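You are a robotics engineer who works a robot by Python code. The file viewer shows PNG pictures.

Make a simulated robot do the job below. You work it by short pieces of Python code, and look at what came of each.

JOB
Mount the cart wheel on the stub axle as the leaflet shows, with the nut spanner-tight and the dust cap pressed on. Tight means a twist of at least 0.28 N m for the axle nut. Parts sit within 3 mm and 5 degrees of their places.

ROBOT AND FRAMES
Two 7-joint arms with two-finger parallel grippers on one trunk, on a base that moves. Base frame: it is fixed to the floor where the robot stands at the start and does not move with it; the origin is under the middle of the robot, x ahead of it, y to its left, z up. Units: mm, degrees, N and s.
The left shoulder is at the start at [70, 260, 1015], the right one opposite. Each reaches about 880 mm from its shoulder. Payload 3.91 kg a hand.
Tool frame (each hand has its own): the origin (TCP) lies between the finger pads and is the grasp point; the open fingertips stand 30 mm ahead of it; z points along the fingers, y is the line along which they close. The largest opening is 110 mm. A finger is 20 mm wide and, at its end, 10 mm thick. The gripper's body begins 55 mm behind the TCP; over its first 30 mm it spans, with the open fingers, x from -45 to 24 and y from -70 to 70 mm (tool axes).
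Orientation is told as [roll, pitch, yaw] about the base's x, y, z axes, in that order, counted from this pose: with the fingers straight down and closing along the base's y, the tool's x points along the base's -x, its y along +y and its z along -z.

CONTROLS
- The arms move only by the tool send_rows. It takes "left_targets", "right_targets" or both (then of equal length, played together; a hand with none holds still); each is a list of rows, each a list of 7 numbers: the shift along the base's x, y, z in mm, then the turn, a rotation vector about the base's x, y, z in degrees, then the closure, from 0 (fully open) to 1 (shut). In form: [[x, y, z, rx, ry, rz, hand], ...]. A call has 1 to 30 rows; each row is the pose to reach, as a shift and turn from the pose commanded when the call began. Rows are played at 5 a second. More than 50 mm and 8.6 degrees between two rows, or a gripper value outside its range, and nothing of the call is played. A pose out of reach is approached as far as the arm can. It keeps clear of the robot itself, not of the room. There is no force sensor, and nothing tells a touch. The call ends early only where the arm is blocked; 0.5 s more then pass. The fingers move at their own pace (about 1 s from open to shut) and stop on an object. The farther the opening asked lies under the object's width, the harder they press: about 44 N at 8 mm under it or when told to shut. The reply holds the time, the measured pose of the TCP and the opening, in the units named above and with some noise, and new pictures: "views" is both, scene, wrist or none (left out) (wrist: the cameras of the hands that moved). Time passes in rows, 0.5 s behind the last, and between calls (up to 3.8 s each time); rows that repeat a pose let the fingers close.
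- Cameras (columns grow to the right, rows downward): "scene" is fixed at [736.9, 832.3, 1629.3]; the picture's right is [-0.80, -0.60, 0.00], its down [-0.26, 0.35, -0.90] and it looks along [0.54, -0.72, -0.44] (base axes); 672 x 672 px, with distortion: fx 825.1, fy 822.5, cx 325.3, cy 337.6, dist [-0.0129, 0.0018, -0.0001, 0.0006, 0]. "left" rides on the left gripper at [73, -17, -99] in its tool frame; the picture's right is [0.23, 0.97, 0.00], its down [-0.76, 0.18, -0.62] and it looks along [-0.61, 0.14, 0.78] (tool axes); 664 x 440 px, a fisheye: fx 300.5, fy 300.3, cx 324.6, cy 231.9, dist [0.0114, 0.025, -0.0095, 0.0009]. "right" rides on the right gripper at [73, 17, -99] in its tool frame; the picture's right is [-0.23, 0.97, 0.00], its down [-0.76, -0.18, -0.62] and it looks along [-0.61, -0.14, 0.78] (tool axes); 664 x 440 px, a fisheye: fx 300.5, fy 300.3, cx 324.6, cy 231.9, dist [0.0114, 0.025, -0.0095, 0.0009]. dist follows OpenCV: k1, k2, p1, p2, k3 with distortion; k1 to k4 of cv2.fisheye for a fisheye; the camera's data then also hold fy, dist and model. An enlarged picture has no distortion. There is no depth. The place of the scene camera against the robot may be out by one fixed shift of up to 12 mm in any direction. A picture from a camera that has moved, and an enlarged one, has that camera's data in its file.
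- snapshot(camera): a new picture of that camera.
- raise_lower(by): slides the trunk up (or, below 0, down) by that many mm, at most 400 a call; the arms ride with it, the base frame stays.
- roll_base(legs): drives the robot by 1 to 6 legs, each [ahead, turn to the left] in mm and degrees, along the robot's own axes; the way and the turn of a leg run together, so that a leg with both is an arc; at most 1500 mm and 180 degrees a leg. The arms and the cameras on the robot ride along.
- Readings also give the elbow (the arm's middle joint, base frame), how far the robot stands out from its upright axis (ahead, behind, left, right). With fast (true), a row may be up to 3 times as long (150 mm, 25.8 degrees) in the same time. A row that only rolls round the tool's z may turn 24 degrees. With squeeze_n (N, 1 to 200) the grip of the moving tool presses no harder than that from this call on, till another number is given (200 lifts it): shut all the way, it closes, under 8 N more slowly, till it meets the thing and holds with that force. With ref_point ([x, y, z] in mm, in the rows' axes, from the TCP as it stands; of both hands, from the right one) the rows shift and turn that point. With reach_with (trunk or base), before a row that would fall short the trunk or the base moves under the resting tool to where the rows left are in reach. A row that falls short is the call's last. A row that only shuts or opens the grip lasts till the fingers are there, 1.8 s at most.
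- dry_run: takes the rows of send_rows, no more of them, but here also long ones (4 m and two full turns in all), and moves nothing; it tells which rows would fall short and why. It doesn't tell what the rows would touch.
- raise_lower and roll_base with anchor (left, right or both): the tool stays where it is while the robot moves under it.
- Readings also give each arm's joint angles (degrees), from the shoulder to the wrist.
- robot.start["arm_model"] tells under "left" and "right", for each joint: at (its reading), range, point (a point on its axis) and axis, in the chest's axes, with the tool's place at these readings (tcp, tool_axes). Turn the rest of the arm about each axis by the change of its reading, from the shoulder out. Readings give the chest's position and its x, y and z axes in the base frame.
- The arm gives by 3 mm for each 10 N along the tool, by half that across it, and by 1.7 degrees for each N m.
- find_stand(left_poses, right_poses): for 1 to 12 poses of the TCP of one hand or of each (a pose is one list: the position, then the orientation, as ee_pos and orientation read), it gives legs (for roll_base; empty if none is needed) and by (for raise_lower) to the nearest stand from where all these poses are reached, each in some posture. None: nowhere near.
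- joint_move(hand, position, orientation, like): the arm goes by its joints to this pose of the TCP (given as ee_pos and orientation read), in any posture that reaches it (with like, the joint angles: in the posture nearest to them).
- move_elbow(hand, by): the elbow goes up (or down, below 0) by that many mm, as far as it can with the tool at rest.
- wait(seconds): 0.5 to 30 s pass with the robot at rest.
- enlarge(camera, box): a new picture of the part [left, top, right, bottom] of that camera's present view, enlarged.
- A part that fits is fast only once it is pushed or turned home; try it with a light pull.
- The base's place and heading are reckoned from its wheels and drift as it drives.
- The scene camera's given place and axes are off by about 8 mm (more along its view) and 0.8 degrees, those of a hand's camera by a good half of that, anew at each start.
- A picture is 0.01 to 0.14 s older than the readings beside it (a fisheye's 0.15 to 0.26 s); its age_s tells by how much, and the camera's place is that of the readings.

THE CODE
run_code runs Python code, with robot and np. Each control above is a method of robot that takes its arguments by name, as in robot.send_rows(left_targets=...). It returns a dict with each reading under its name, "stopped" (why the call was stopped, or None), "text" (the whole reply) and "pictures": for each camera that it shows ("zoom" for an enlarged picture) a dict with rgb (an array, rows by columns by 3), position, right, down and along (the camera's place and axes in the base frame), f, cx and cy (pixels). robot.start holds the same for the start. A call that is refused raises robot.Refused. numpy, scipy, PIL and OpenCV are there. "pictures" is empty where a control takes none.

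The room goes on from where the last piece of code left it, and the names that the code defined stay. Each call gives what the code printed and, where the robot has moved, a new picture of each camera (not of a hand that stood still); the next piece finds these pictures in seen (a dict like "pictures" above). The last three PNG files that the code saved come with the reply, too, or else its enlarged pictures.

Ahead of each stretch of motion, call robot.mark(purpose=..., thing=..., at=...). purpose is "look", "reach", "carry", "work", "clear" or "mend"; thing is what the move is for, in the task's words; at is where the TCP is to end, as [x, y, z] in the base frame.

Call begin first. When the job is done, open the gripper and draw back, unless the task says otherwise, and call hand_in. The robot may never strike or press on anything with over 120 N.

Request:
begin()

```text
The code runs in /workdir/runs/start0.
time_s: 0.0
left_ee_pos: [543.9, 325.1, 1098.1]
left_orientation: [-0.1, -0.3, 0.0]
left_width: 110.0
left_joint angles: [147.6, 16.2, -146.7, 71.9, -83.6, 60.3, 120.1]
left_elbow: [290.9, 347.6, 1310.8]
right_ee_pos: [569.7, -275.0, 1077.1]
right_orientation: [0.0, 0.0, 0.0]
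right_width: 109.7
right_joint angles: [141.8, 11.7, -141.6, 67.2, -83.6, 59.2, 124.3]
right_elbow: [322.2, -319.1, 1294.1]
trunk travel left (down, up): [-525.0, 415.0]
robot x, y, heading: [1.4, 2.5, -0.0]
stands out: [624.0, 284.0, 429.0, 399.0]
chest position: [0.2, -0.1, 1015.2]
chest axes: [[1.0, 0.0, -0.0002], [0.0, 1.0, 0.0], [0.0002, 0.0, 1.0]]
at 0 s; pictures: scene, right, left
```

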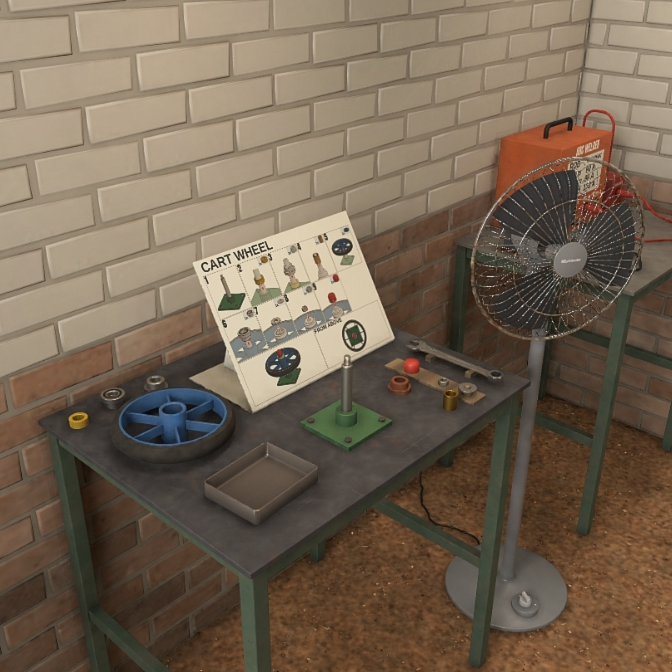

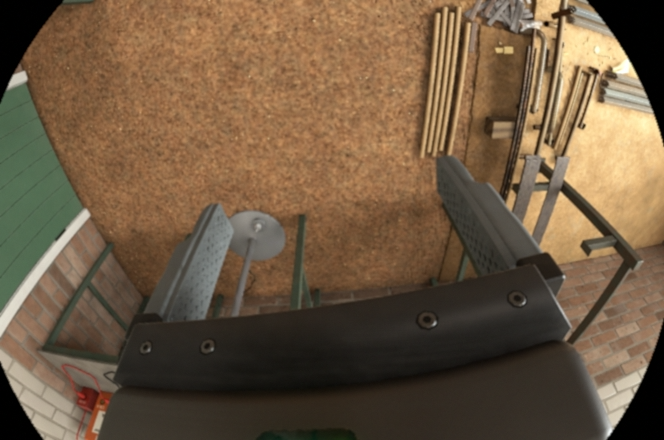

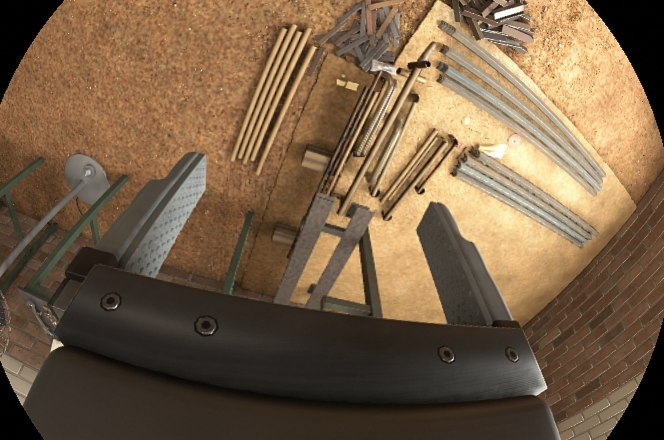

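```python
from PIL import Image
import cv2
print(robot.start.keys())
print(robot.start['text'][:3000] if 'text' in robot.start else None)
print(robot.start['arm_model'])
def save(p,name):
    Image.fromarray(np.asarray(p['rgb']).astype(np.uint8)).save(name)
z=robot.enlarge(camera='scene',box=[185,200,405,420])
print({k:(v if k!='rgb' else v.shape) for k,v in z['pictures']['zoom'].items()})
save(z['pictures']['zoom'],'leaflet.png')
z2=robot.enlarge(camera='scene',box=[370,315,510,455]); save(z2['pictures']['zoom'],'right.png')
z3=robot.enlarge(camera='scene',box=[55,340,245,490]); save(z3['pictures']['zoom'],'left.png')
```

```text
dict_keys(['stopped', 'text', 'time_s', 'left_ee_pos', 'left_orientation', 'left_width', 'left_joint angles', 'left_elbow', 'right_ee_pos', 'right_orientation', 'right_width', 'right_joint angles', 'right_elbow', 'trunk travel left (down, up)', 'robot x, y, heading', 'stands out', 'chest position', 'chest axes', 'pictures', 'arm_model'])
time_s: 0.0
left_ee_pos: [543.9, 325.1, 1098.1]
left_orientation: [-0.1, -0.3, 0.0]
left_width: 110.0
left_joint angles: [147.6, 16.2, -146.7, 71.9, -83.6, 60.3, 120.1]
left_elbow: [290.9, 347.6, 1310.8]
right_ee_pos: [569.7, -275.0, 1077.1]
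right_orientation: [0.0, 0.0, 0.0]
right_width: 109.7
right_joint angles: [141.8, 11.7, -141.6, 67.2, -83.6, 59.2, 124.3]
right_elbow: [322.2, -319.1, 1294.1]
trunk travel left (down, up): [-525.0, 415.0]
robot x, y, heading: [1.4, 2.5, -0.0]
stands out: [624.0, 284.0, 429.0, 399.0]
chest position: [0.2, -0.1, 1015.2]
chest axes: [[1.0, 0.0, -0.0002], [0.0, 1.0, 0.0], [0.0002, 0.0, 1.0]]
{'left': {'at': [147.6, 16.21, -146.68, 71.87, -83.65, 60.32, 120.06], 'range': [[-66.0, 170.0], [-23.0, 147.0], [-147.0, 147.0], [2.0, 144.0], [-84.0, 84.0], [-115.0, 115.0], [-172.0, 172.0]], 'point': [[69.8, 187.8, 0.1], [69.8, 260.1, 0.1], [128.2, 291.8, 92.1], [288.9, 349.4, 297.1], [507.3, 266.5, 312.4], [541.2, 324.8, 274.1], [541.5, 324.8, 219.1]], 'axis': [[0.0, -1.0, 0.0], [-0.8444, 0.0, 0.5357], [-0.5144, -0.2791, -0.8109], [0.3389, 0.8024, -0.4912], [-0.2437, -0.4294, -0.8696], [-0.8656, 0.5007, -0.0046], [-0.0048, 0.0009, 1.0]], 'slides': [False, False, False, False, False, False, False], 'tcp': [542.2, 324.6, 84.1], 'tool_axes': [[-1.0, -0.0003, -0.0048], [-0.0003, 1.0, -0.0009], [0.0048, -0.0009, -1.0]]}, 'right': {'at': [141.79, 11.69, -141.62, 67.16, -83.65, 59.19, 124.35], 'range': [[-66.0, 170.0], [-23.0, 147.0], [-147.0, 147.0], [2.0, 144.0], [-84.0, 84.0], [-115.0, 115.0], [-172.0, 172.0]], 'point': [[69.8, -187.8, 0.1], [69.8, -260.2, 0.1], [138.6, -283.2, 87.4], [320.5, -318.0, 279.3], [532.4, -219.3, 292.8], [569.9, -274.3, 253.1], [569.9, -274.3, 198.1]], 'axis': [[0.0, -1.0, 0.0], [0.7859, 0.0, -0.6184], [0.6055, -0.2026, 0.7696], [-0.3898, 0.7676, 0.5087], [0.2888, -0.4227, 0.859], [0.826, 0.5637, -0.0003], [0.0, -0.0004, -1.0]], 'slides': [False, False, False, False, False, False, False], 'tcp': [569.9, -274.4, 63.1], 'tool_axes': [[-1.0, 0.0006, 0.0], [0.0006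, 1.0, -0.0004], [0.0, -0.0004, -1.0]]}}
{'position': array([ 736.9,  832.3, 1629.3]), 'right': array([-0.803, -0.596,  0.   ]), 'down': array([-0.2615,  0.3523, -0.8986]), 'along': array([ 0.5356, -0.7215, -0.4388]), 'f': 2510.5, 'cx': 428.4, 'cy': 420.2, 'age_s': 0.089, 'rgb': (672, 672, 3)}
at 0 s; pictures: leaflet.png, right.png, left.png
```

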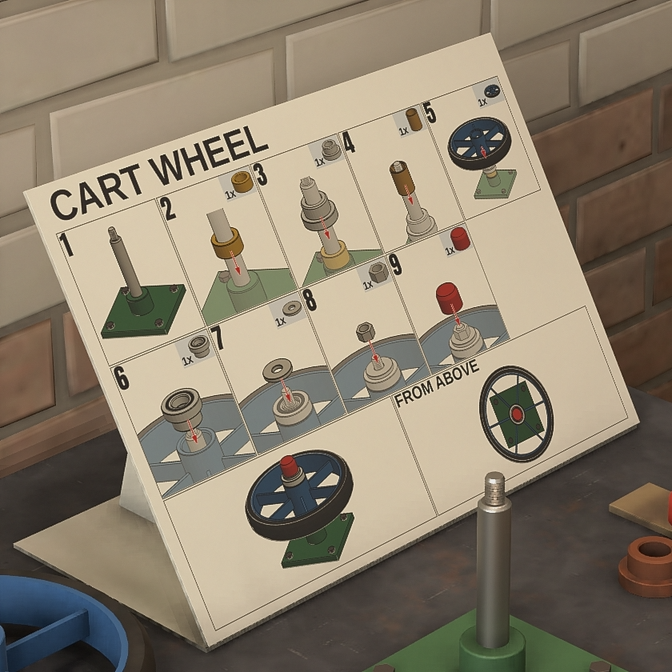

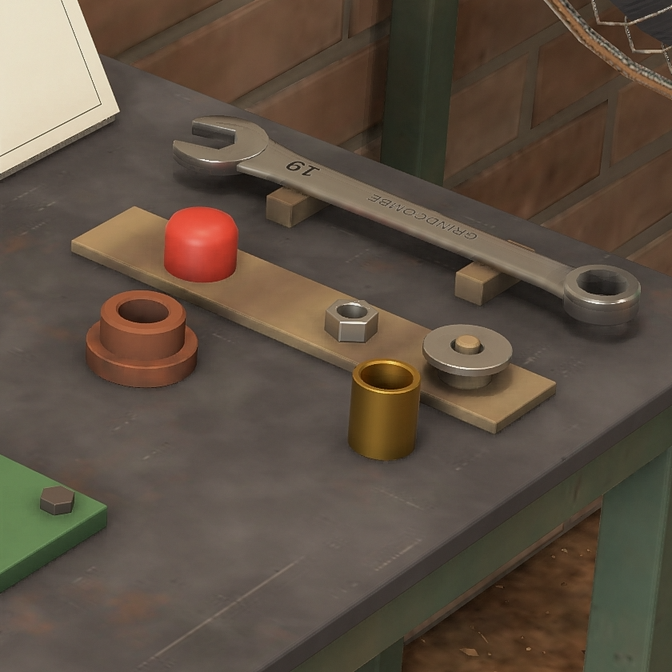

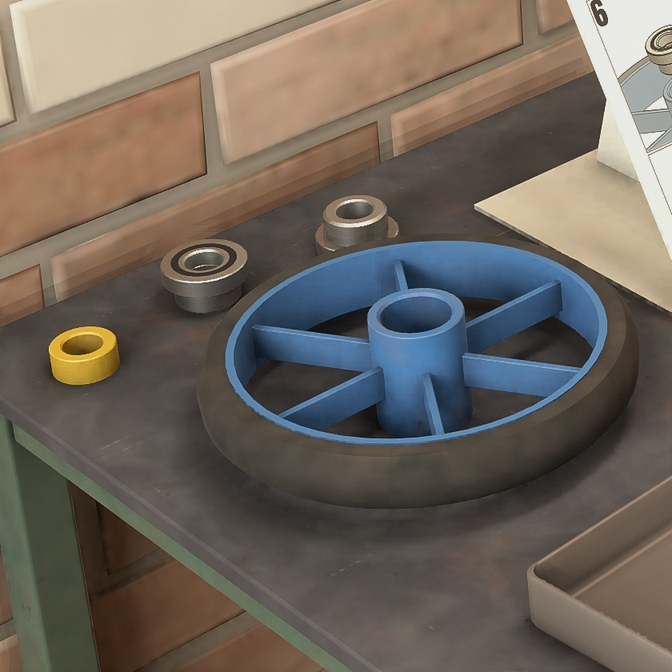

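```python
def zoom(cam,box,name=None):
    z=robot.enlarge(camera=cam,box=[int(b) for b in box])['pictures']['zoom']
    if name: save(z,name)
    return z
zoom('scene',[228,238,308,318],'a.png');zoom('scene',[288,218,368,298],'b.png');zoom('scene',[218,290,298,370],'c.png')
```

```text
at 0 s; pictures: a.png, b.png, c.png
```

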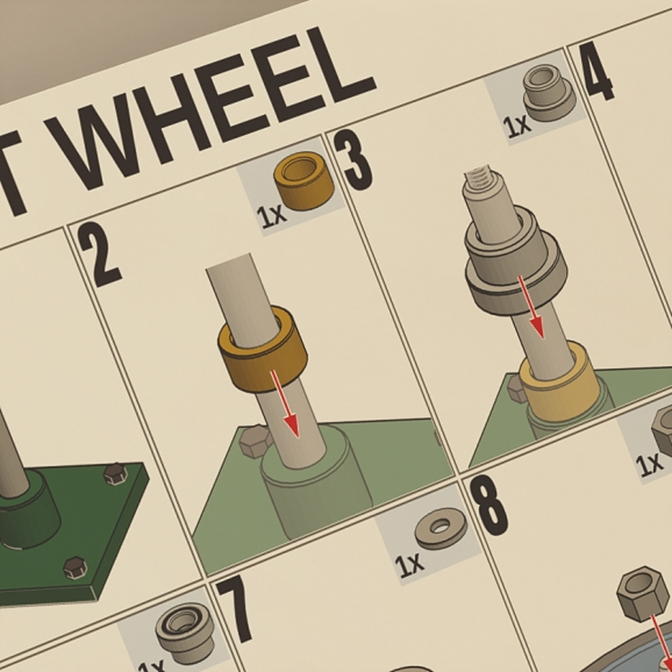

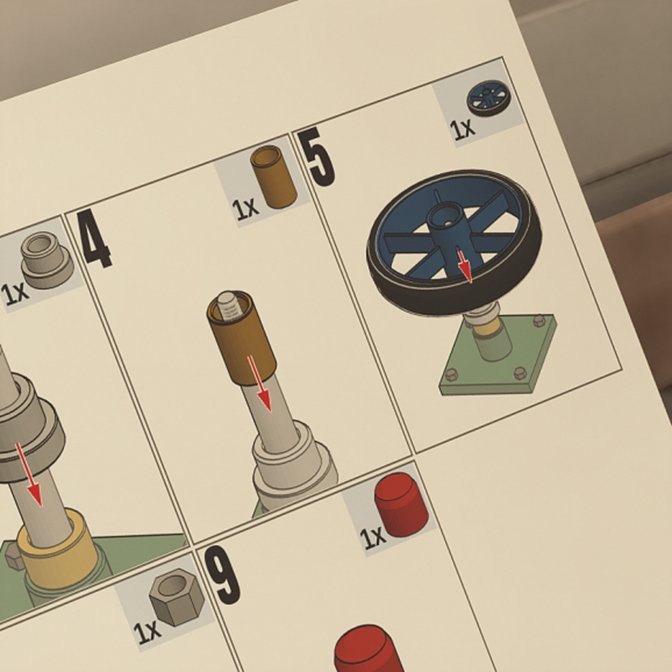

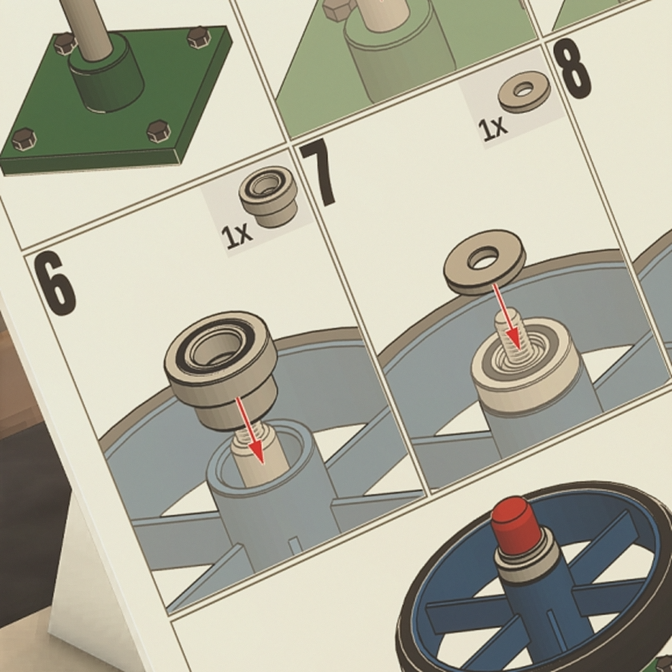

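```python
zoom('scene',[285,265,365,345],'a.png');zoom('scene',[250,315,380,400],'b.png');zoom('scene',[290,345,402,457],'c.png')
```

```text
at 0 s; pictures: a.png, b.png, c.png
```

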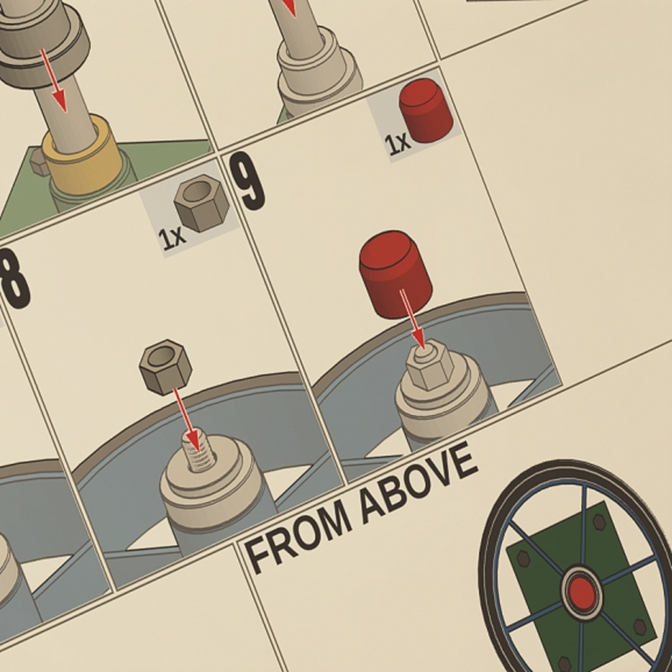

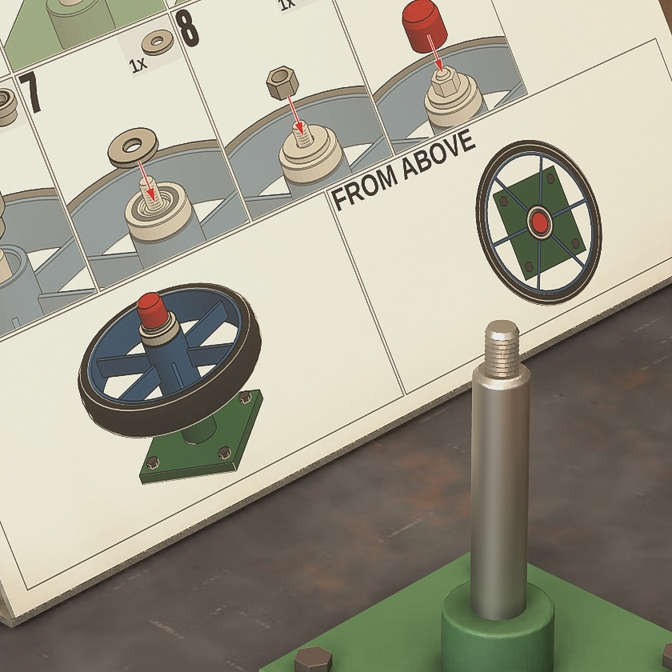

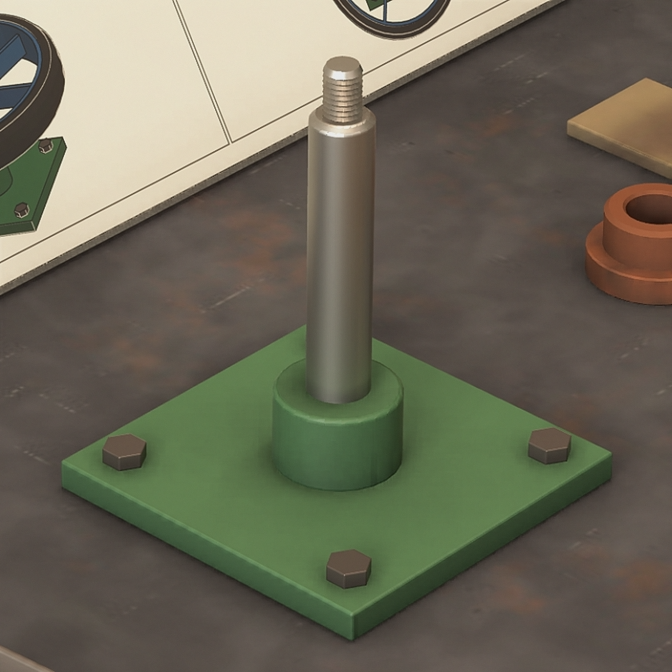

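```python
S0=robot.start['pictures']['scene']
print({k:(v if k!='rgb' else v.shape) for k,v in S0.items()})
print({k:(v if k!='rgb' else v.shape) for k,v in robot.start['pictures']['right'].items()})
def Kd(p):
    K=np.array([[p['f'],0,p['cx']],[0,p.get('fy',p['f']),p['cy']],[0,0,1.]])
    return K,(np.array(p['dist'],float) if 'dist' in p and p['dist'] is not None else None),p.get('model')
def Rc(p):
    R=np.array([p['right'],p['down'],p['along']],float).T
    u,s,vt=np.linalg.svd(R); return u@vt
def ray(p,uv):
    K,d,m=Kd(p); uv=np.array(uv,float).reshape(-1,1,2)
    if d is None: n=(uv[:,0]-K[:2,2])/[K[0,0],K[1,1]]
    elif len(d)==4: n=cv2.fisheye.undistortPoints(uv,K,d.reshape(4,1))[:,0]
    else: n=cv2.undistortPoints(uv,K,d)[:,0]
    v=np.c_[n,np.ones(len(n))]@Rc(p).T
    v/=np.linalg.norm(v,axis=1)[:,None]
    return v if len(v)>1 else v[0]
def onz(p,uv,z):
    v=ray(p,uv); o=np.array(p['position'],float)
    if v.ndim==1: return o+v*(z-o[2])/v[2]
    return o+v*((z-o[2])/v[:,2])[:,None]
def proj(p,X):
    K,d,m=Kd(p); X=np.array(X,float).reshape(-1,3)
    c=(X-np.array(p['position']))@Rc(p)
    if d is None: uv=c[:,:2]/c[:,2:]*[K[0,0],K[1,1]]+K[:2,2]
    elif len(d)==4:
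        r=np.hypot(c[:,0],c[:,1]); th=np.arctan2(r,c[:,2]); td=th*(1+d[0]*th**2+d[1]*th**4+d[2]*th**6+d[3]*th**8)
        uv=c[:,:2]/np.maximum(r,1e-9)[:,None]*td[:,None]*[K[0,0],K[1,1]]+K[:2,2]
    else: uv=cv2.projectPoints(c.reshape(-1,1,3),np.zeros(3),np.zeros(3),K,d)[0][:,0]
    return uv if len(uv)>1 else uv[0]
print(onz(S0,[480,664],0), onz(S0,[505,590],0),onz(S0,[320,558],0),onz(S0,[583,534],0))
for z in (700,750,800,850,900):
    print(z,[onz(S0,u,z).round(0) for u in ([529,381],[251,574],[39,421],[347,420])])
zoom('scene',[420,520,572,672],'a.png');zoom('scene',[440,330,560,450],'b.png');zoom('scene',[0,330,342,672],'c.png')
```

```text
{'position': array([ 736.9,  832.3, 1629.3]), 'right': array([-0.803, -0.596,  0.   ]), 'down': array([-0.2615,  0.3523, -0.8986]), 'along': array([ 0.5356, -0.7215, -0.4388]), 'f': 825.1, 'cx': 325.3, 'cy': 337.6, 'fy': 822.5, 'dist': array([-0.0129,  0.0018, -0.0001,  0.0006,  0.    ]), 'model': 'radial', 'age_s': 0.089, 'rgb': (672, 672, 3)}
{'position': array([ 495.7, -257.8, 1177.3]), 'right': array([ 2.276e-01,  9.737e-01, -3.000e-04]), 'down': array([ 0.7613, -0.1778,  0.6236]), 'along': array([ 0.6072, -0.1421, -0.7817]), 'f': 300.5, 'cx': 324.6, 'cy': 231.9, 'fy': 300.3, 'dist': array([ 0.0114,  0.025 , -0.0095,  0.0009]), 'model': 'fisheye', 'age_s': 0.201, 'rgb': (440, 664, 3)}
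[1311.42958105 -586.47852119    0.        ] [ 1.37521660e+03 -8.61318607e+02  2.27373675e-13] [1864.87142319 -661.26410026    0.        ] [ 1289.98674936 -1220.58754669     0.        ]
700 [array([1355., -793.,  700.]), array([1447.,   78.,  700.]), array([2119.,   -6.,  700.]), array([1595., -401.,  700.])]
750 [array([1322., -705.,  750.]), array([1409.,  118.,  750.]), array([2044.,   39.,  750.]), array([1549., -335.,  750.])]
800 [array([1289., -618.,  800.]), array([1370.,  159.,  800.]), array([1970.,   84.,  800.]), array([1503., -268.,  800.])]
850 [array([1255., -530.,  850.]), array([1332.,  199.,  850.]), array([1896.,  129.,  850.]), array([1456., -202.,  850.])]
900 [array([1222., -443.,  900.]), array([1294.,  240.,  900.]), array([1821.,  174.,  900.]), array([1410., -136.,  900.])]
at 0 s; pictures: a.png, b.png, c.png
```

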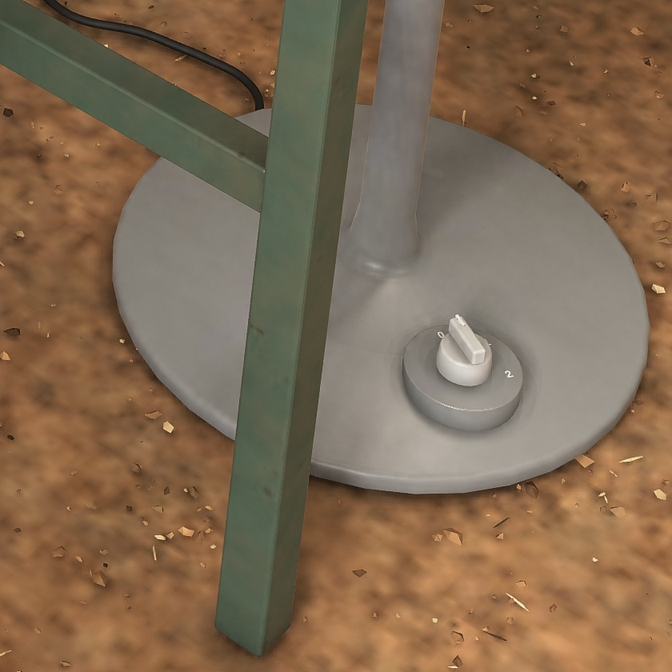

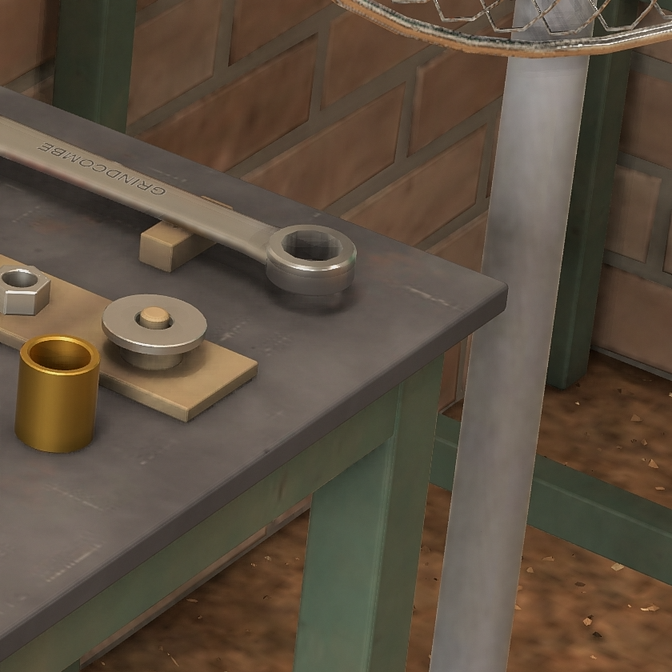

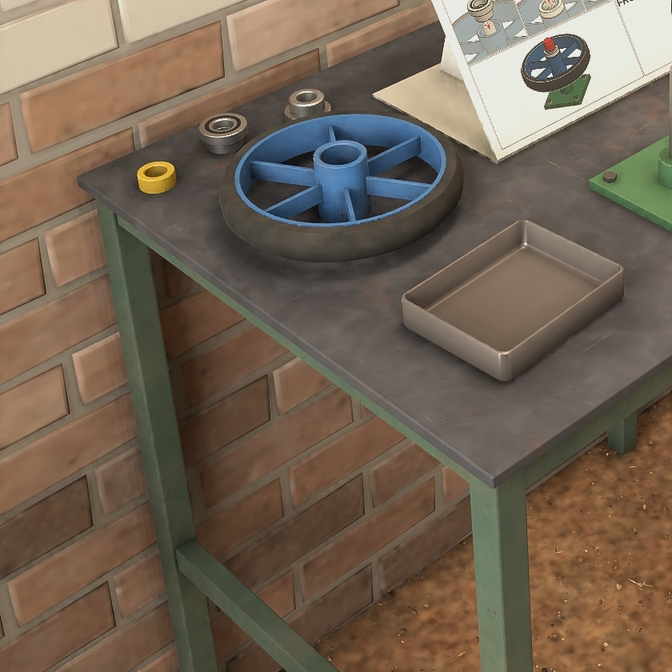

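```python
Z={}
Z['leg']=zoom('scene',[420,560,532,672]); Z['corner']=zoom('scene',[440,330,552,442])
Z['axle']=zoom('scene',[290,345,402,457])
Z['back']=zoom('scene',[60,345,172,457],'a.png'); Z['wheel']=zoom('scene',[105,360,241,496],'b.png'); Z['small']=zoom('scene',[380,325,492,437],'c.png')
def px(box,uv): 
    s=(box[2]-box[0])/672; return np.array([box[0]+(uv[0]+.5)*s-.5,box[1]+(uv[1]+.5)*s-.5])
foot=onz(S0,px([420,520,572,672],(260,657)),0); print('foot',foot)
for z in (760,780,800,820): print(z,onz(S0,px([440,330,560,450],(402,385)),z-12), onz(S0,px([440,330,560,450],(508,285)),z))
for k,b in (('axle',[290,345,402,457]),):
    print(proj(S0,onz(Z[k],(336,336),800)),px(b,(336,336)))
A=Z['axle']
for u in ((62,461),(354,614),(611,453)): print(onz(A,u,810))
for u in ((62,487),(354,640),(611,478)): print(onz(A,u,800))
```

```text
foot [ 1.30847623e+03 -5.72246725e+02 -2.27373675e-13]
760 [1321.53537977 -615.61144827  748.        ] [1313.90513241 -691.47652826  760.        ]
780 [1308.26781186 -582.75291092  768.        ] [1300.62996544 -656.41897555  780.        ]
800 [1295.00024396 -549.89437358  788.        ] [1287.35479847 -621.36142285  800.        ]
820 [1281.73267605 -517.03583623  808.        ] [1274.07963149 -586.30387015  820.        ]
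[345.98993181 401.03096008] [345.58333333 400.58333333]
[1559.90831291 -197.56714383  810.        ]
[1437.27389689 -181.90544906  810.        ]
[1424.54168779 -303.93009014  810.        ]
[1560.45365798 -198.04485043  800.        ]
[1437.83557574 -182.92332044  800.        ]
[1424.94067209 -305.21729068  800.        ]
at 0 s; pictures: a.png, b.png, c.png
```

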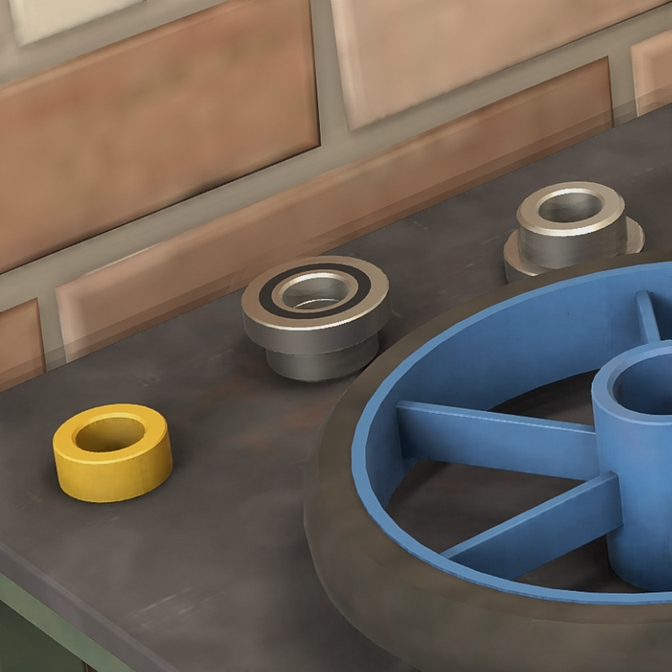

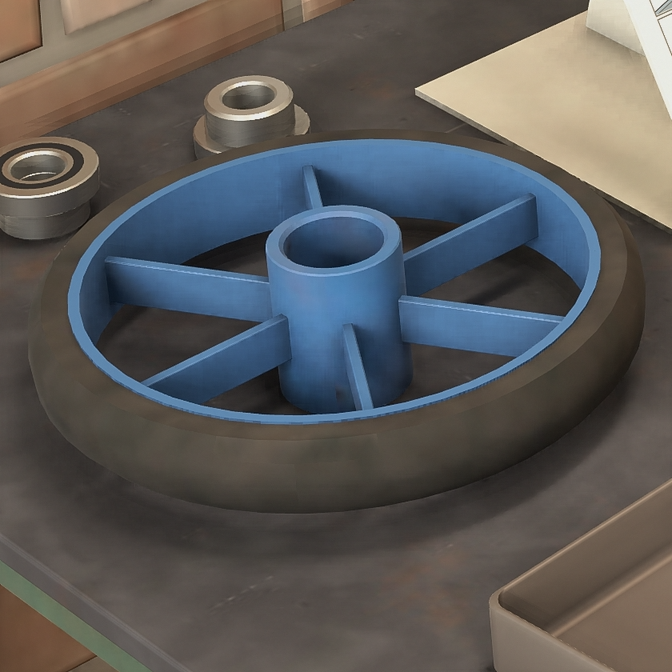

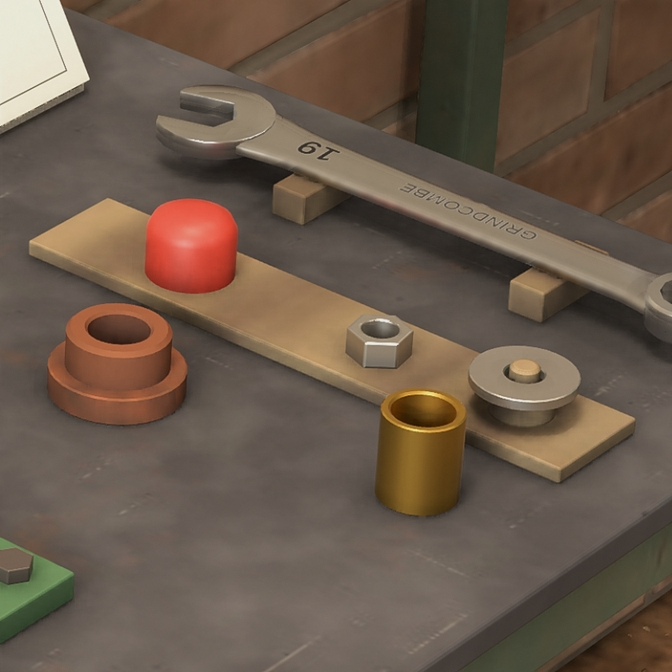

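```python
T0=800
def show(n,X): print(n,np.round(X,1))
show('collar',onz(Z['back'],(110,433),T0+16))
show('outer',onz(Z['back'],(315,294),T0+24))
show('inner',onz(Z['back'],(570,208),T0+24))
show('hubtop',onz(Z['wheel'],(333,241),T0+70))
show('rim',onz(Z['wheel'],[(68,300),(600,262),(330,141),(330,422)],T0+50))
show('sleeve',onz(Z['small'],(423,410),T0+38))
show('washer',onz(Z['small'],(525,376),T0+20))
show('nut',onz(Z['small'],(380,329),T0+16))
show('cap',onz(Z['small'],(191,215),T0+30))
show('bush',onz(Z['small'],(119,329),T0+24))
show('open end',onz(Z['small'],(205,118),T0+18)); show('ring',onz(S0,(495.5,373.5),T0+20))
show('axle',onz(A,(338,392),T0+34)); 
for h in (140,150,160,170): show('tip',onz(A,(342,66),T0+h))
show('leaflet',onz(S0,[(254,412),(394,340),(190,378)],T0))
show('tray',onz(S0,[(205,481),(256,513),(318,466),(267,443)],T0+25))
show('table',onz(S0,[(530.7,380.9),(251,574),(39.5,421)],T0))
for h in (200,230,260): show('leaflet top',onz(S0,[(193,262),(346,211)],T0+h))
for h in (1100,1200,1300): show('fan',onz(S0,[(568,258)],h))
import inspect
print([m for m in dir(robot) if not m.startswith('_')])
```

```text
collar [1898.4   45.8  816. ]
outer [1903.4  -41.9  824. ]
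inner [1879.7 -131.7  824. ]
hubtop [1709.6  -20.7  870. ]
rim [[1782.1   43.3  850. ]
 [1645.3  -91.2  850. ]
 [1791.   -95.3  850. ]
 [1647.8   42.5  850. ]]
sleeve [1363.8 -415.7  838. ]
washer [1361.8 -484.3  820. ]
nut [1419.8 -490.4  816. ]
cap [1501.5 -500.5  830. ]
bush [1483.7 -425.   824. ]
open end [1548.9 -589.8  818. ]
ring [1343.8 -571.4  820. ]
axle [1491.9 -250.4  834. ]
tip [1500.9 -263.2  940. ]
tip [1489.8 -247.3  950. ]
tip [1478.7 -231.4  960. ]
tip [1467.6 -215.5  970. ]
leaflet [[1663.9 -185.2  800. ]
 [1616.1 -614.6  800. ]
 [1860.8 -209.   800. ]]
tray [[1556.8   58.4  825. ]
 [1435.    71.8  825. ]
 [1433.9  -86.1  825. ]
 [1548.2  -88.5  825. ]]
table [[1286.  -620.2  800. ]
 [1370.4  158.8  800. ]
 [1969.4   83.2  800. ]]
leaflet top [[1953.5 -330.9 1000. ]
 [1900.9 -824.  1000. ]]
leaflet top [[1895.5 -275.5 1030. ]
 [1845.4 -745.  1030. ]]
leaflet top [[1837.5 -220.  1060. ]
 [1789.9 -666.1 1060. ]]
fan [1225.3 -568.8 1100. ]
fan [1133.  -304.1 1200. ]
fan [1040.8  -39.4 1300. ]
['Refused', 'start']
at 0 s; pictures: none, as the robot has not moved
```

```python
from scipy.spatial.transform import Rotation as Ro, Slerp
from scipy.optimize import least_squares
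AM=robot.start['arm_model']
R0=np.diag([-1.,1,-1])
def o2R(o): return Ro.from_euler('xyz',o,degrees=True).as_matrix()@R0
def R2o(R): return Ro.from_matrix(R@R0).as_euler('xyz',degrees=True)
def fk(h,q,pts=False):
    m=AM[h]; R=np.eye(3); t=np.zeros(3); P=[]
    for i in range(7):
        a=np.array(m['axis'][i],float); a/=np.linalg.norm(a); p=np.array(m['point'][i],float)
        P.append(R@p+t)
        Ri=Ro.from_rotvec(a*np.radians(q[i]-m['at'][i])).as_matrix()
        t=R@(p-Ri@p)+t; R=R@Ri
    Ta=np.array(m['tool_axes'],float).T
    u,s,vt=np.linalg.svd(Ta); Ta=u@vt
    out=(R@np.array(m['tcp'])+t, R@Ta)
    return out+(np.array(P),) if pts else out
def ik(h,p,R,q0,w=0.02):
    rg=np.array(AM[h]['range'],float); q0=np.clip(q0,rg[:,0]+.6,rg[:,1]-.6)
    def f(q):
        a,B=fk(h,q); return np.r_[a-p,np.degrees(Ro.from_matrix(B@R.T).as_rotvec())*3,w*(q-q0)]
    s=least_squares(f,q0,bounds=(rg[:,0]+.5,rg[:,1]-.5),max_nfev=60)
    return s.x,np.linalg.norm(s.fun[:6])
def iks(h,p,R,n=12,seed=0):
    rs=np.random.RandomState(seed); rg=np.array(AM[h]['range'],float); out=[]
    for i in range(n):
        q,e=ik(h,p,R,rg[:,0]+rs.rand(7)*(rg[:,1]-rg[:,0]),w=0.002); out.append((e,q))
    return sorted(out,key=lambda x:x[0])
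print(fk('left',np.zeros(7),True)); print(fk('right',np.zeros(7),True))
for tilt in (0,20,30,40):
    R=o2R([0,tilt,180])
    for d in (700,740,780,820):
        e,q=iks('left',np.array([70+d,260,0])-R[:,2]*20+[0,0,-130],R,6)[0]
        print(tilt,d,round(e,1),q.round(0))
```

```text
(array([  69.97372687,  259.99957154, -877.9645102 ]), array([[-9.99999984e-01, -5.86445198e-06,  1.79541006e-04],
       [-5.86945664e-06,  1.00000000e+00, -2.78742013e-05],
       [-1.79540843e-04, -2.78752547e-05, -9.99999983e-01]]), array([[ 6.98000000e+01,  1.87800000e+02,  1.00000000e-01],
       [ 6.98000000e+01,  2.60100000e+02,  1.00000000e-01],
       [ 6.97879723e+01,  2.60119716e+02, -1.13387662e+02],
       [ 1.00821924e+02,  2.60108549e+02, -3.78348308e+02],
       [ 6.99261773e+01,  2.60102935e+02, -6.10405440e+02],
       [ 6.99485361e+01,  2.60077139e+02, -6.87961800e+02],
       [ 6.98975306e+01,  2.60081947e+02, -7.42962594e+02]]))
(array([  69.96094272, -260.30681927, -877.87635209]), array([[-9.99999947e-01,  7.57171635e-05,  3.15727586e-04],
       [ 7.56935402e-05,  9.99999994e-01, -7.48329038e-05],
       [-3.15733250e-04, -7.48090013e-05, -9.99999947e-01]]), array([[ 6.98000000e+01, -1.87800000e+02,  1.00000000e-01],
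       [ 6.98000000e+01, -2.60200000e+02,  1.00000000e-01],
       [ 6.97399876e+01, -2.60201762e+02, -1.13406504e+02],
       [ 1.00820440e+02, -2.60214645e+02, -3.78280559e+02],
       [ 6.98309392e+01, -2.60250758e+02, -6.10369335e+02],
       [ 6.98827377e+01, -2.60234197e+02, -6.87876347e+02],
       [ 6.99182792e+01, -2.60250717e+02, -7.42876333e+02]]))
0 700 10.0 [  92.   -1.   -2.   10.    9. -100.  171.]
0 740 36.7 [ 92.  -1.  -0.  10.   9. -93. 171.]
0 780 63.4 [ 91.  -1.   1.  10.   8. -86. 171.]
0 820 90.5 [ 90.  -1.   2.  10.   8. -79. 171.]
20 700 0.0 [ 106.    6. -110.   23.  -78.   17.  -71.]
20 740 0.0 [ 95.  -5.  10.   3.  41. -74. 142.]
20 780 14.8 [ 91.  -1.   2.  10.   9. -77. 171.]
20 820 42.6 [ 90.  -1.   3.  10.   8. -70. 171.]
30 700 0.0 [ 99.  21. -80.  52. -79. -17. -63.]
30 740 0.0 [ 98.  10. -69.  20. -74. -23. -87.]
30 780 0.0 [ 94.  -4.  15.   3.  34. -62. 146.]
30 820 19.3 [ 89.  -1.   4.  10.   8. -65. 171.]
40 700 0.0 [ 87.  26. -60.  66. -80. -37. -63.]
40 740 0.0 [ 88.  21. -58.  51. -72. -37. -77.]
40 780 0.0 [ 90.  13. -52.  29. -62. -38. -97.]
40 820 0.0 [ 90.  -3.  13.   8.  21. -55. 156.]
at 0 s; pictures: none, as the robot has not moved
```

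```python
L0=robot.start['pictures']['left']; Rr0=robot.start['pictures']['right']
show('pipes',onz(L0,[(235,160),(258,175),(280,28),(300,32),(305,155),(275,235),(230,290)],0))
show('leg left cam',onz(L0,[(250,213),(125,177),(87,180)],0))
show('leg right cam',onz(Rr0,[(302,216),(257,235),(425,155),(440,10)],0))
for z in (0,400,700): show('trestle',onz(L0,[(325,197),(280,300),(365,210)],z))
show('fan pole',onz(S0,px([420,520,572,672],(385,268)),45))
for z in (950,1000,1030): show('pole top',onz(S0,(538,335),z-190)); show('fan c',onz(S0,(557,248),z))
zoom('left',[200,100,440,320],'a.png'); zoom('scene',[455,140,672,357],'b.png')
# planned stand
def planned(L,turn):
    t=np.radians(turn); r=L/t; return np.array([r*np.sin(t),r*(1-np.cos(t))]),turn
print(planned(1055,-20))
```

```text
pipes [[1097.9   40.5    0. ]
 [1153.5  153.7    0. ]
 [ 507.3  144.8    0. ]
 [ 508.8  220.7    0. ]
 [1011.1  344.6    0. ]
 [1487.   278.     0. ]
 [2011.5   44.6    0. ]]
leg left cam [[1375.3  135.9    0. ]
 [1290.8 -559.6    0. ]
 [1351.6 -836.5    0. ]]
leg right cam [[1289.8 -555.6    0. ]
 [1351.  -814.7    0. ]
 [1091.2   53.     0. ]
 [ 492.6  176.9    0. ]]
trestle [[1201.9  478.3    0. ]
 [2022.3  373.6    0. ]
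 [1228.7  684.6    0. ]]
trestle [[ 957.2  421.4  400. ]
 [1503.8  351.6  400. ]
 [ 975.1  558.8  400. ]]
trestle [[ 773.7  378.6  700. ]
 [1115.   335.1  700. ]
 [ 784.9  464.4  700. ]]
fan pole [1370.3 -851.8   45. ]
pole top [1393.6 -915.2  760. ]
fan c [ 1411.5 -1016.2   950. ]
pole top [1355.8 -814.7  810. ]
fan c [1361.9 -880.1 1000. ]
pole top [1333.2 -754.4  840. ]
fan c [1332.1 -798.5 1030. ]
(array([1033.70539053, -182.27015045]), -20)
at 0 s; pictures: a.png, b.png
```

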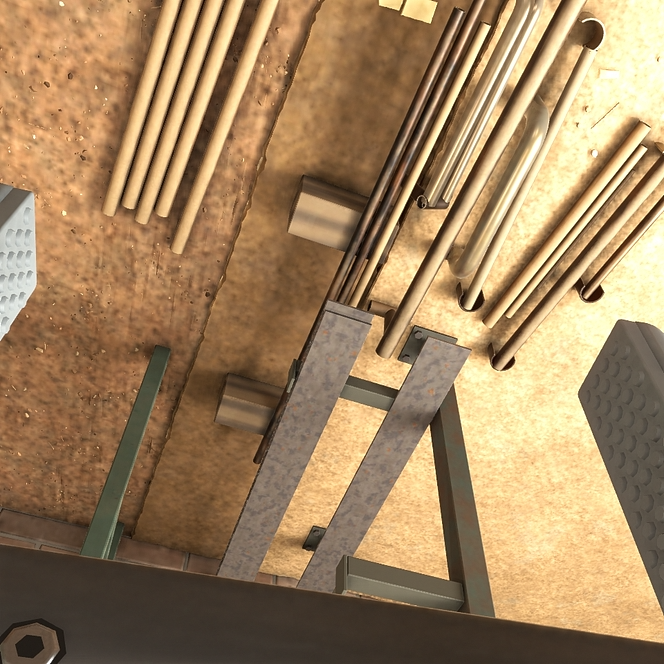

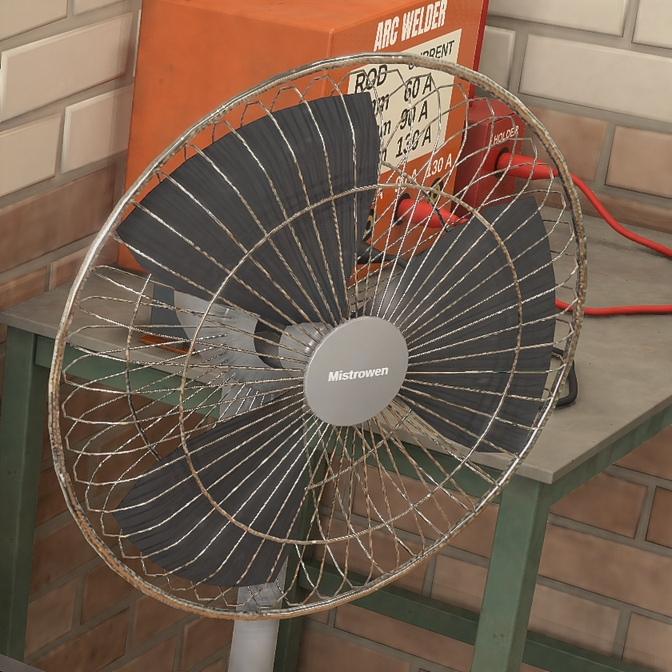

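```python
def tri(obs):
    A=np.zeros((3,3)); b=np.zeros(3); L=[]
    for p,uv in obs:
        v=ray(p,uv); o=np.array(p['position'],float); M=np.eye(3)-np.outer(v,v); A+=M; b+=M@o; L.append((M,o))
    X=np.linalg.solve(A,b); return X,[round(float(np.linalg.norm(M@(X-o))),2) for M,o in L]
za=zoom('left',[200,10,440,250],'a.png'); zb=zoom('right',[400,0,640,240],'b.png')
zc=zoom('right',[440,130,664,354],'c.png')
```

```text
at 0 s; pictures: a.png, b.png, c.png
```

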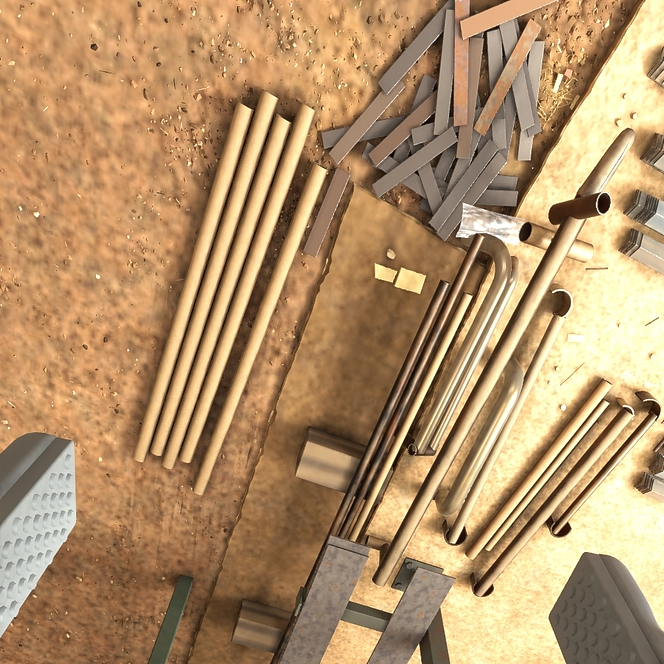

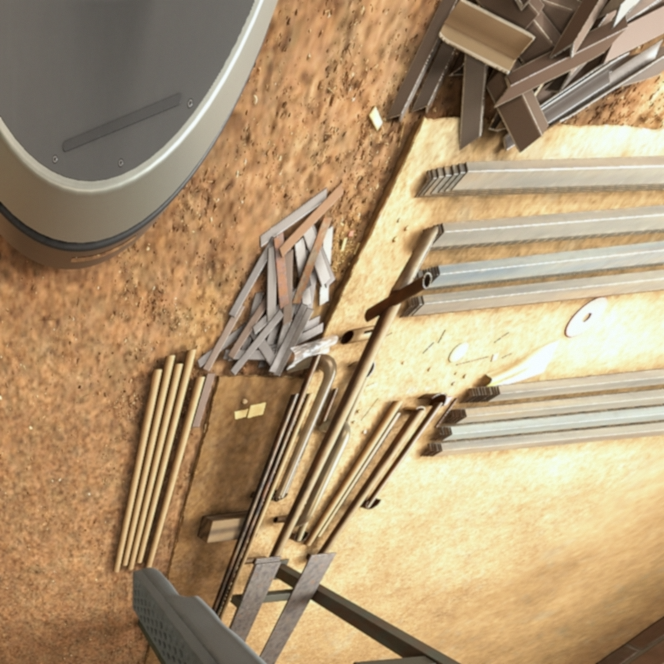

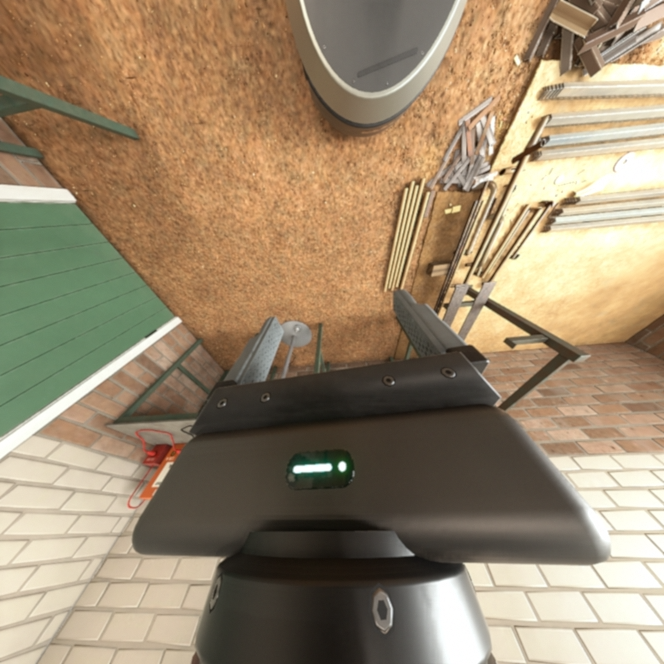

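```python
print('trestle',tri([(za,(328,536)),(zb,(252,559))]),tri([(za,(456,577)),(zb,(334,554))]))
print('pipe',tri([(za,(139,461)),(zb,(117,570))]),tri([(za,(244,106)),(zb,(158,370))]))
print('upright',tri([(za,(607,204)),(zb,(428,281))]))
for z in (50,150,250,300):
    print(z,[np.round(x[:2]) for x in onz(zc,[(306,90),(330,125),(360,135),(395,122),(440,70),(466,10),(286,10)],z)])
for z in (250,300,350):
    print('top',z,[np.round(x[:2]) for x in onz(zc,[(301,10),(325,65),(370,93),(415,70),(455,8)],z)])
```

```text
trestle (array([1045.56957795,  408.61972914,  228.06098404]), [5.75, 5.75]) (array([1080.91388635,  655.34175237,  229.92604467]), [1.29, 1.29])
pipe (array([1087.89782061,   35.04342675,   23.71645893]), [5.1, 5.1]) (array([506.08232357, 161.68819969,  10.56084641]), [0.47, 0.47])
upright (array([491.22499189, 678.06224305, 151.33972436]), [1.65, 1.65])
50 [array([  98., -275.]), array([ 208., -199.]), array([267., -71.]), array([266.,  86.]), array([176., 257.]), array([ 74., 323.]), array([ -70., -291.])]
150 [array([ 133., -273.]), array([ 233., -204.]), array([287., -87.]), array([286.,  56.]), array([204., 212.]), array([111., 272.]), array([ -20., -288.])]
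250 [array([ 168., -272.]), array([ 259., -210.]), array([ 308., -104.]), array([307.,  25.]), array([233., 166.]), array([149., 220.]), array([  30., -285.])]
300 [array([ 186., -271.]), array([ 272., -212.]), array([ 318., -112.]), array([317.,  10.]), array([247., 143.]), array([167., 195.]), array([  56., -283.])]
top 250 [array([  40., -243.]), array([ 139., -197.]), array([224., -60.]), array([214.,  86.]), array([138., 189.])]
top 300 [array([  65., -244.]), array([ 158., -200.]), array([239., -70.]), array([229.,  68.]), array([158., 165.])]
top 350 [array([  89., -244.]), array([ 177., -204.]), array([253., -81.]), array([244.,  49.]), array([177., 141.])]
at 0 s; pictures: none, as the robot has not moved
```

```python
show('right leg',onz(zc,[(137,135),(42,155),(72,200),(178,318)],0))
show('scrap',onz(za,[(322,140),(333,160),(380,85),(447,5)],10))
def Rz(d): return Ro.from_euler('z',d,degrees=True).as_matrix()
def rel_row(p0,Ra,p,R,g): return list(np.r_[p-p0,np.degrees(Ro.from_matrix(R@Ra.T).as_rotvec()),g].astype(float))
def test(h,stand,seq):
    b=np.array([stand[0],stand[1],0.]); H=Rz(stand[2]).T
    p0=np.array(robot.start[h+'_ee_pos']); Ra=o2R(robot.start[h+'_orientation'])
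    rows=[rel_row(p0,Ra,H@(np.array(p,float)-b),H@o2R(o),0) for p,o in seq]
    try: r=robot.dry_run(**{h+'_targets':rows}); return r
    except robot.Refused as e: return {'text':'refused '+str(e)}
seq=[((1600,0,1080),(0,15,-100)),((1650,0,1060),(0,30,-175)),((1860,46,880),(0,32,-175)),((1887,46,826),(0,32,-175)),((1850,30,980),(0,32,-178)),((1600,-100,1000),(0,32,-190)),((1481,-250,1000),(0,32,-195)),((1481,-250,860),(0,32,-195)),((1481,-250,1000),(0,32,-195)),((1869,-132,900),(0,32,-185)),((1869,-132,835),(0,32,-185))]
for st in ((1020,-300,-12),(1020,-300,-18),(1000,-300,-24)):
    r=test('left',st,seq); print(st,r['text'])
print(r.keys())
```

```text
right leg [[   11.8 -1111.5     0. ]
 [  -46.9 -1646.8     0. ]
 [  116.2 -1715.7     0. ]
 [  936.2 -1796.1     0. ]]
scrap [[519.4 279.4  10. ]
 [539.2 300.5  10. ]
 [439.2 346.7  10. ]
 [339.  412.6  10. ]]
(1020, -300, -12) left hand would fall short: row 1, 2, 7, 8, 9, 10 (row 1: joint 3, 5 at its end (1 is at the shoulder); short by 93.0 mm and 84.0 degrees; another posture of the arm reaches the last pose; with reach_with the robot looks for a place from which the rows are in reach)
(1020, -300, -18) left hand would fall short: row 1, 2, 8, 9 (row 1: joint 3, 5 at its end (1 is at the shoulder); short by 153.0 mm and 78.0 degrees; another posture of the arm reaches the last pose; with reach_with the robot looks for a place from which the rows are in reach)
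(1000, -300, -24) left hand would fall short: row 1, 2, 8, 9 (row 1: joint 3, 5 at its end (1 is at the shoulder); short by 217.0 mm and 74.0 degrees; another posture of the arm reaches the last pose; with reach_with the robot looks for a place from which the rows are in reach)
dict_keys(['stopped', 'text', 'left hand would fall short', 'pictures'])
at 0 s; pictures: scene
```

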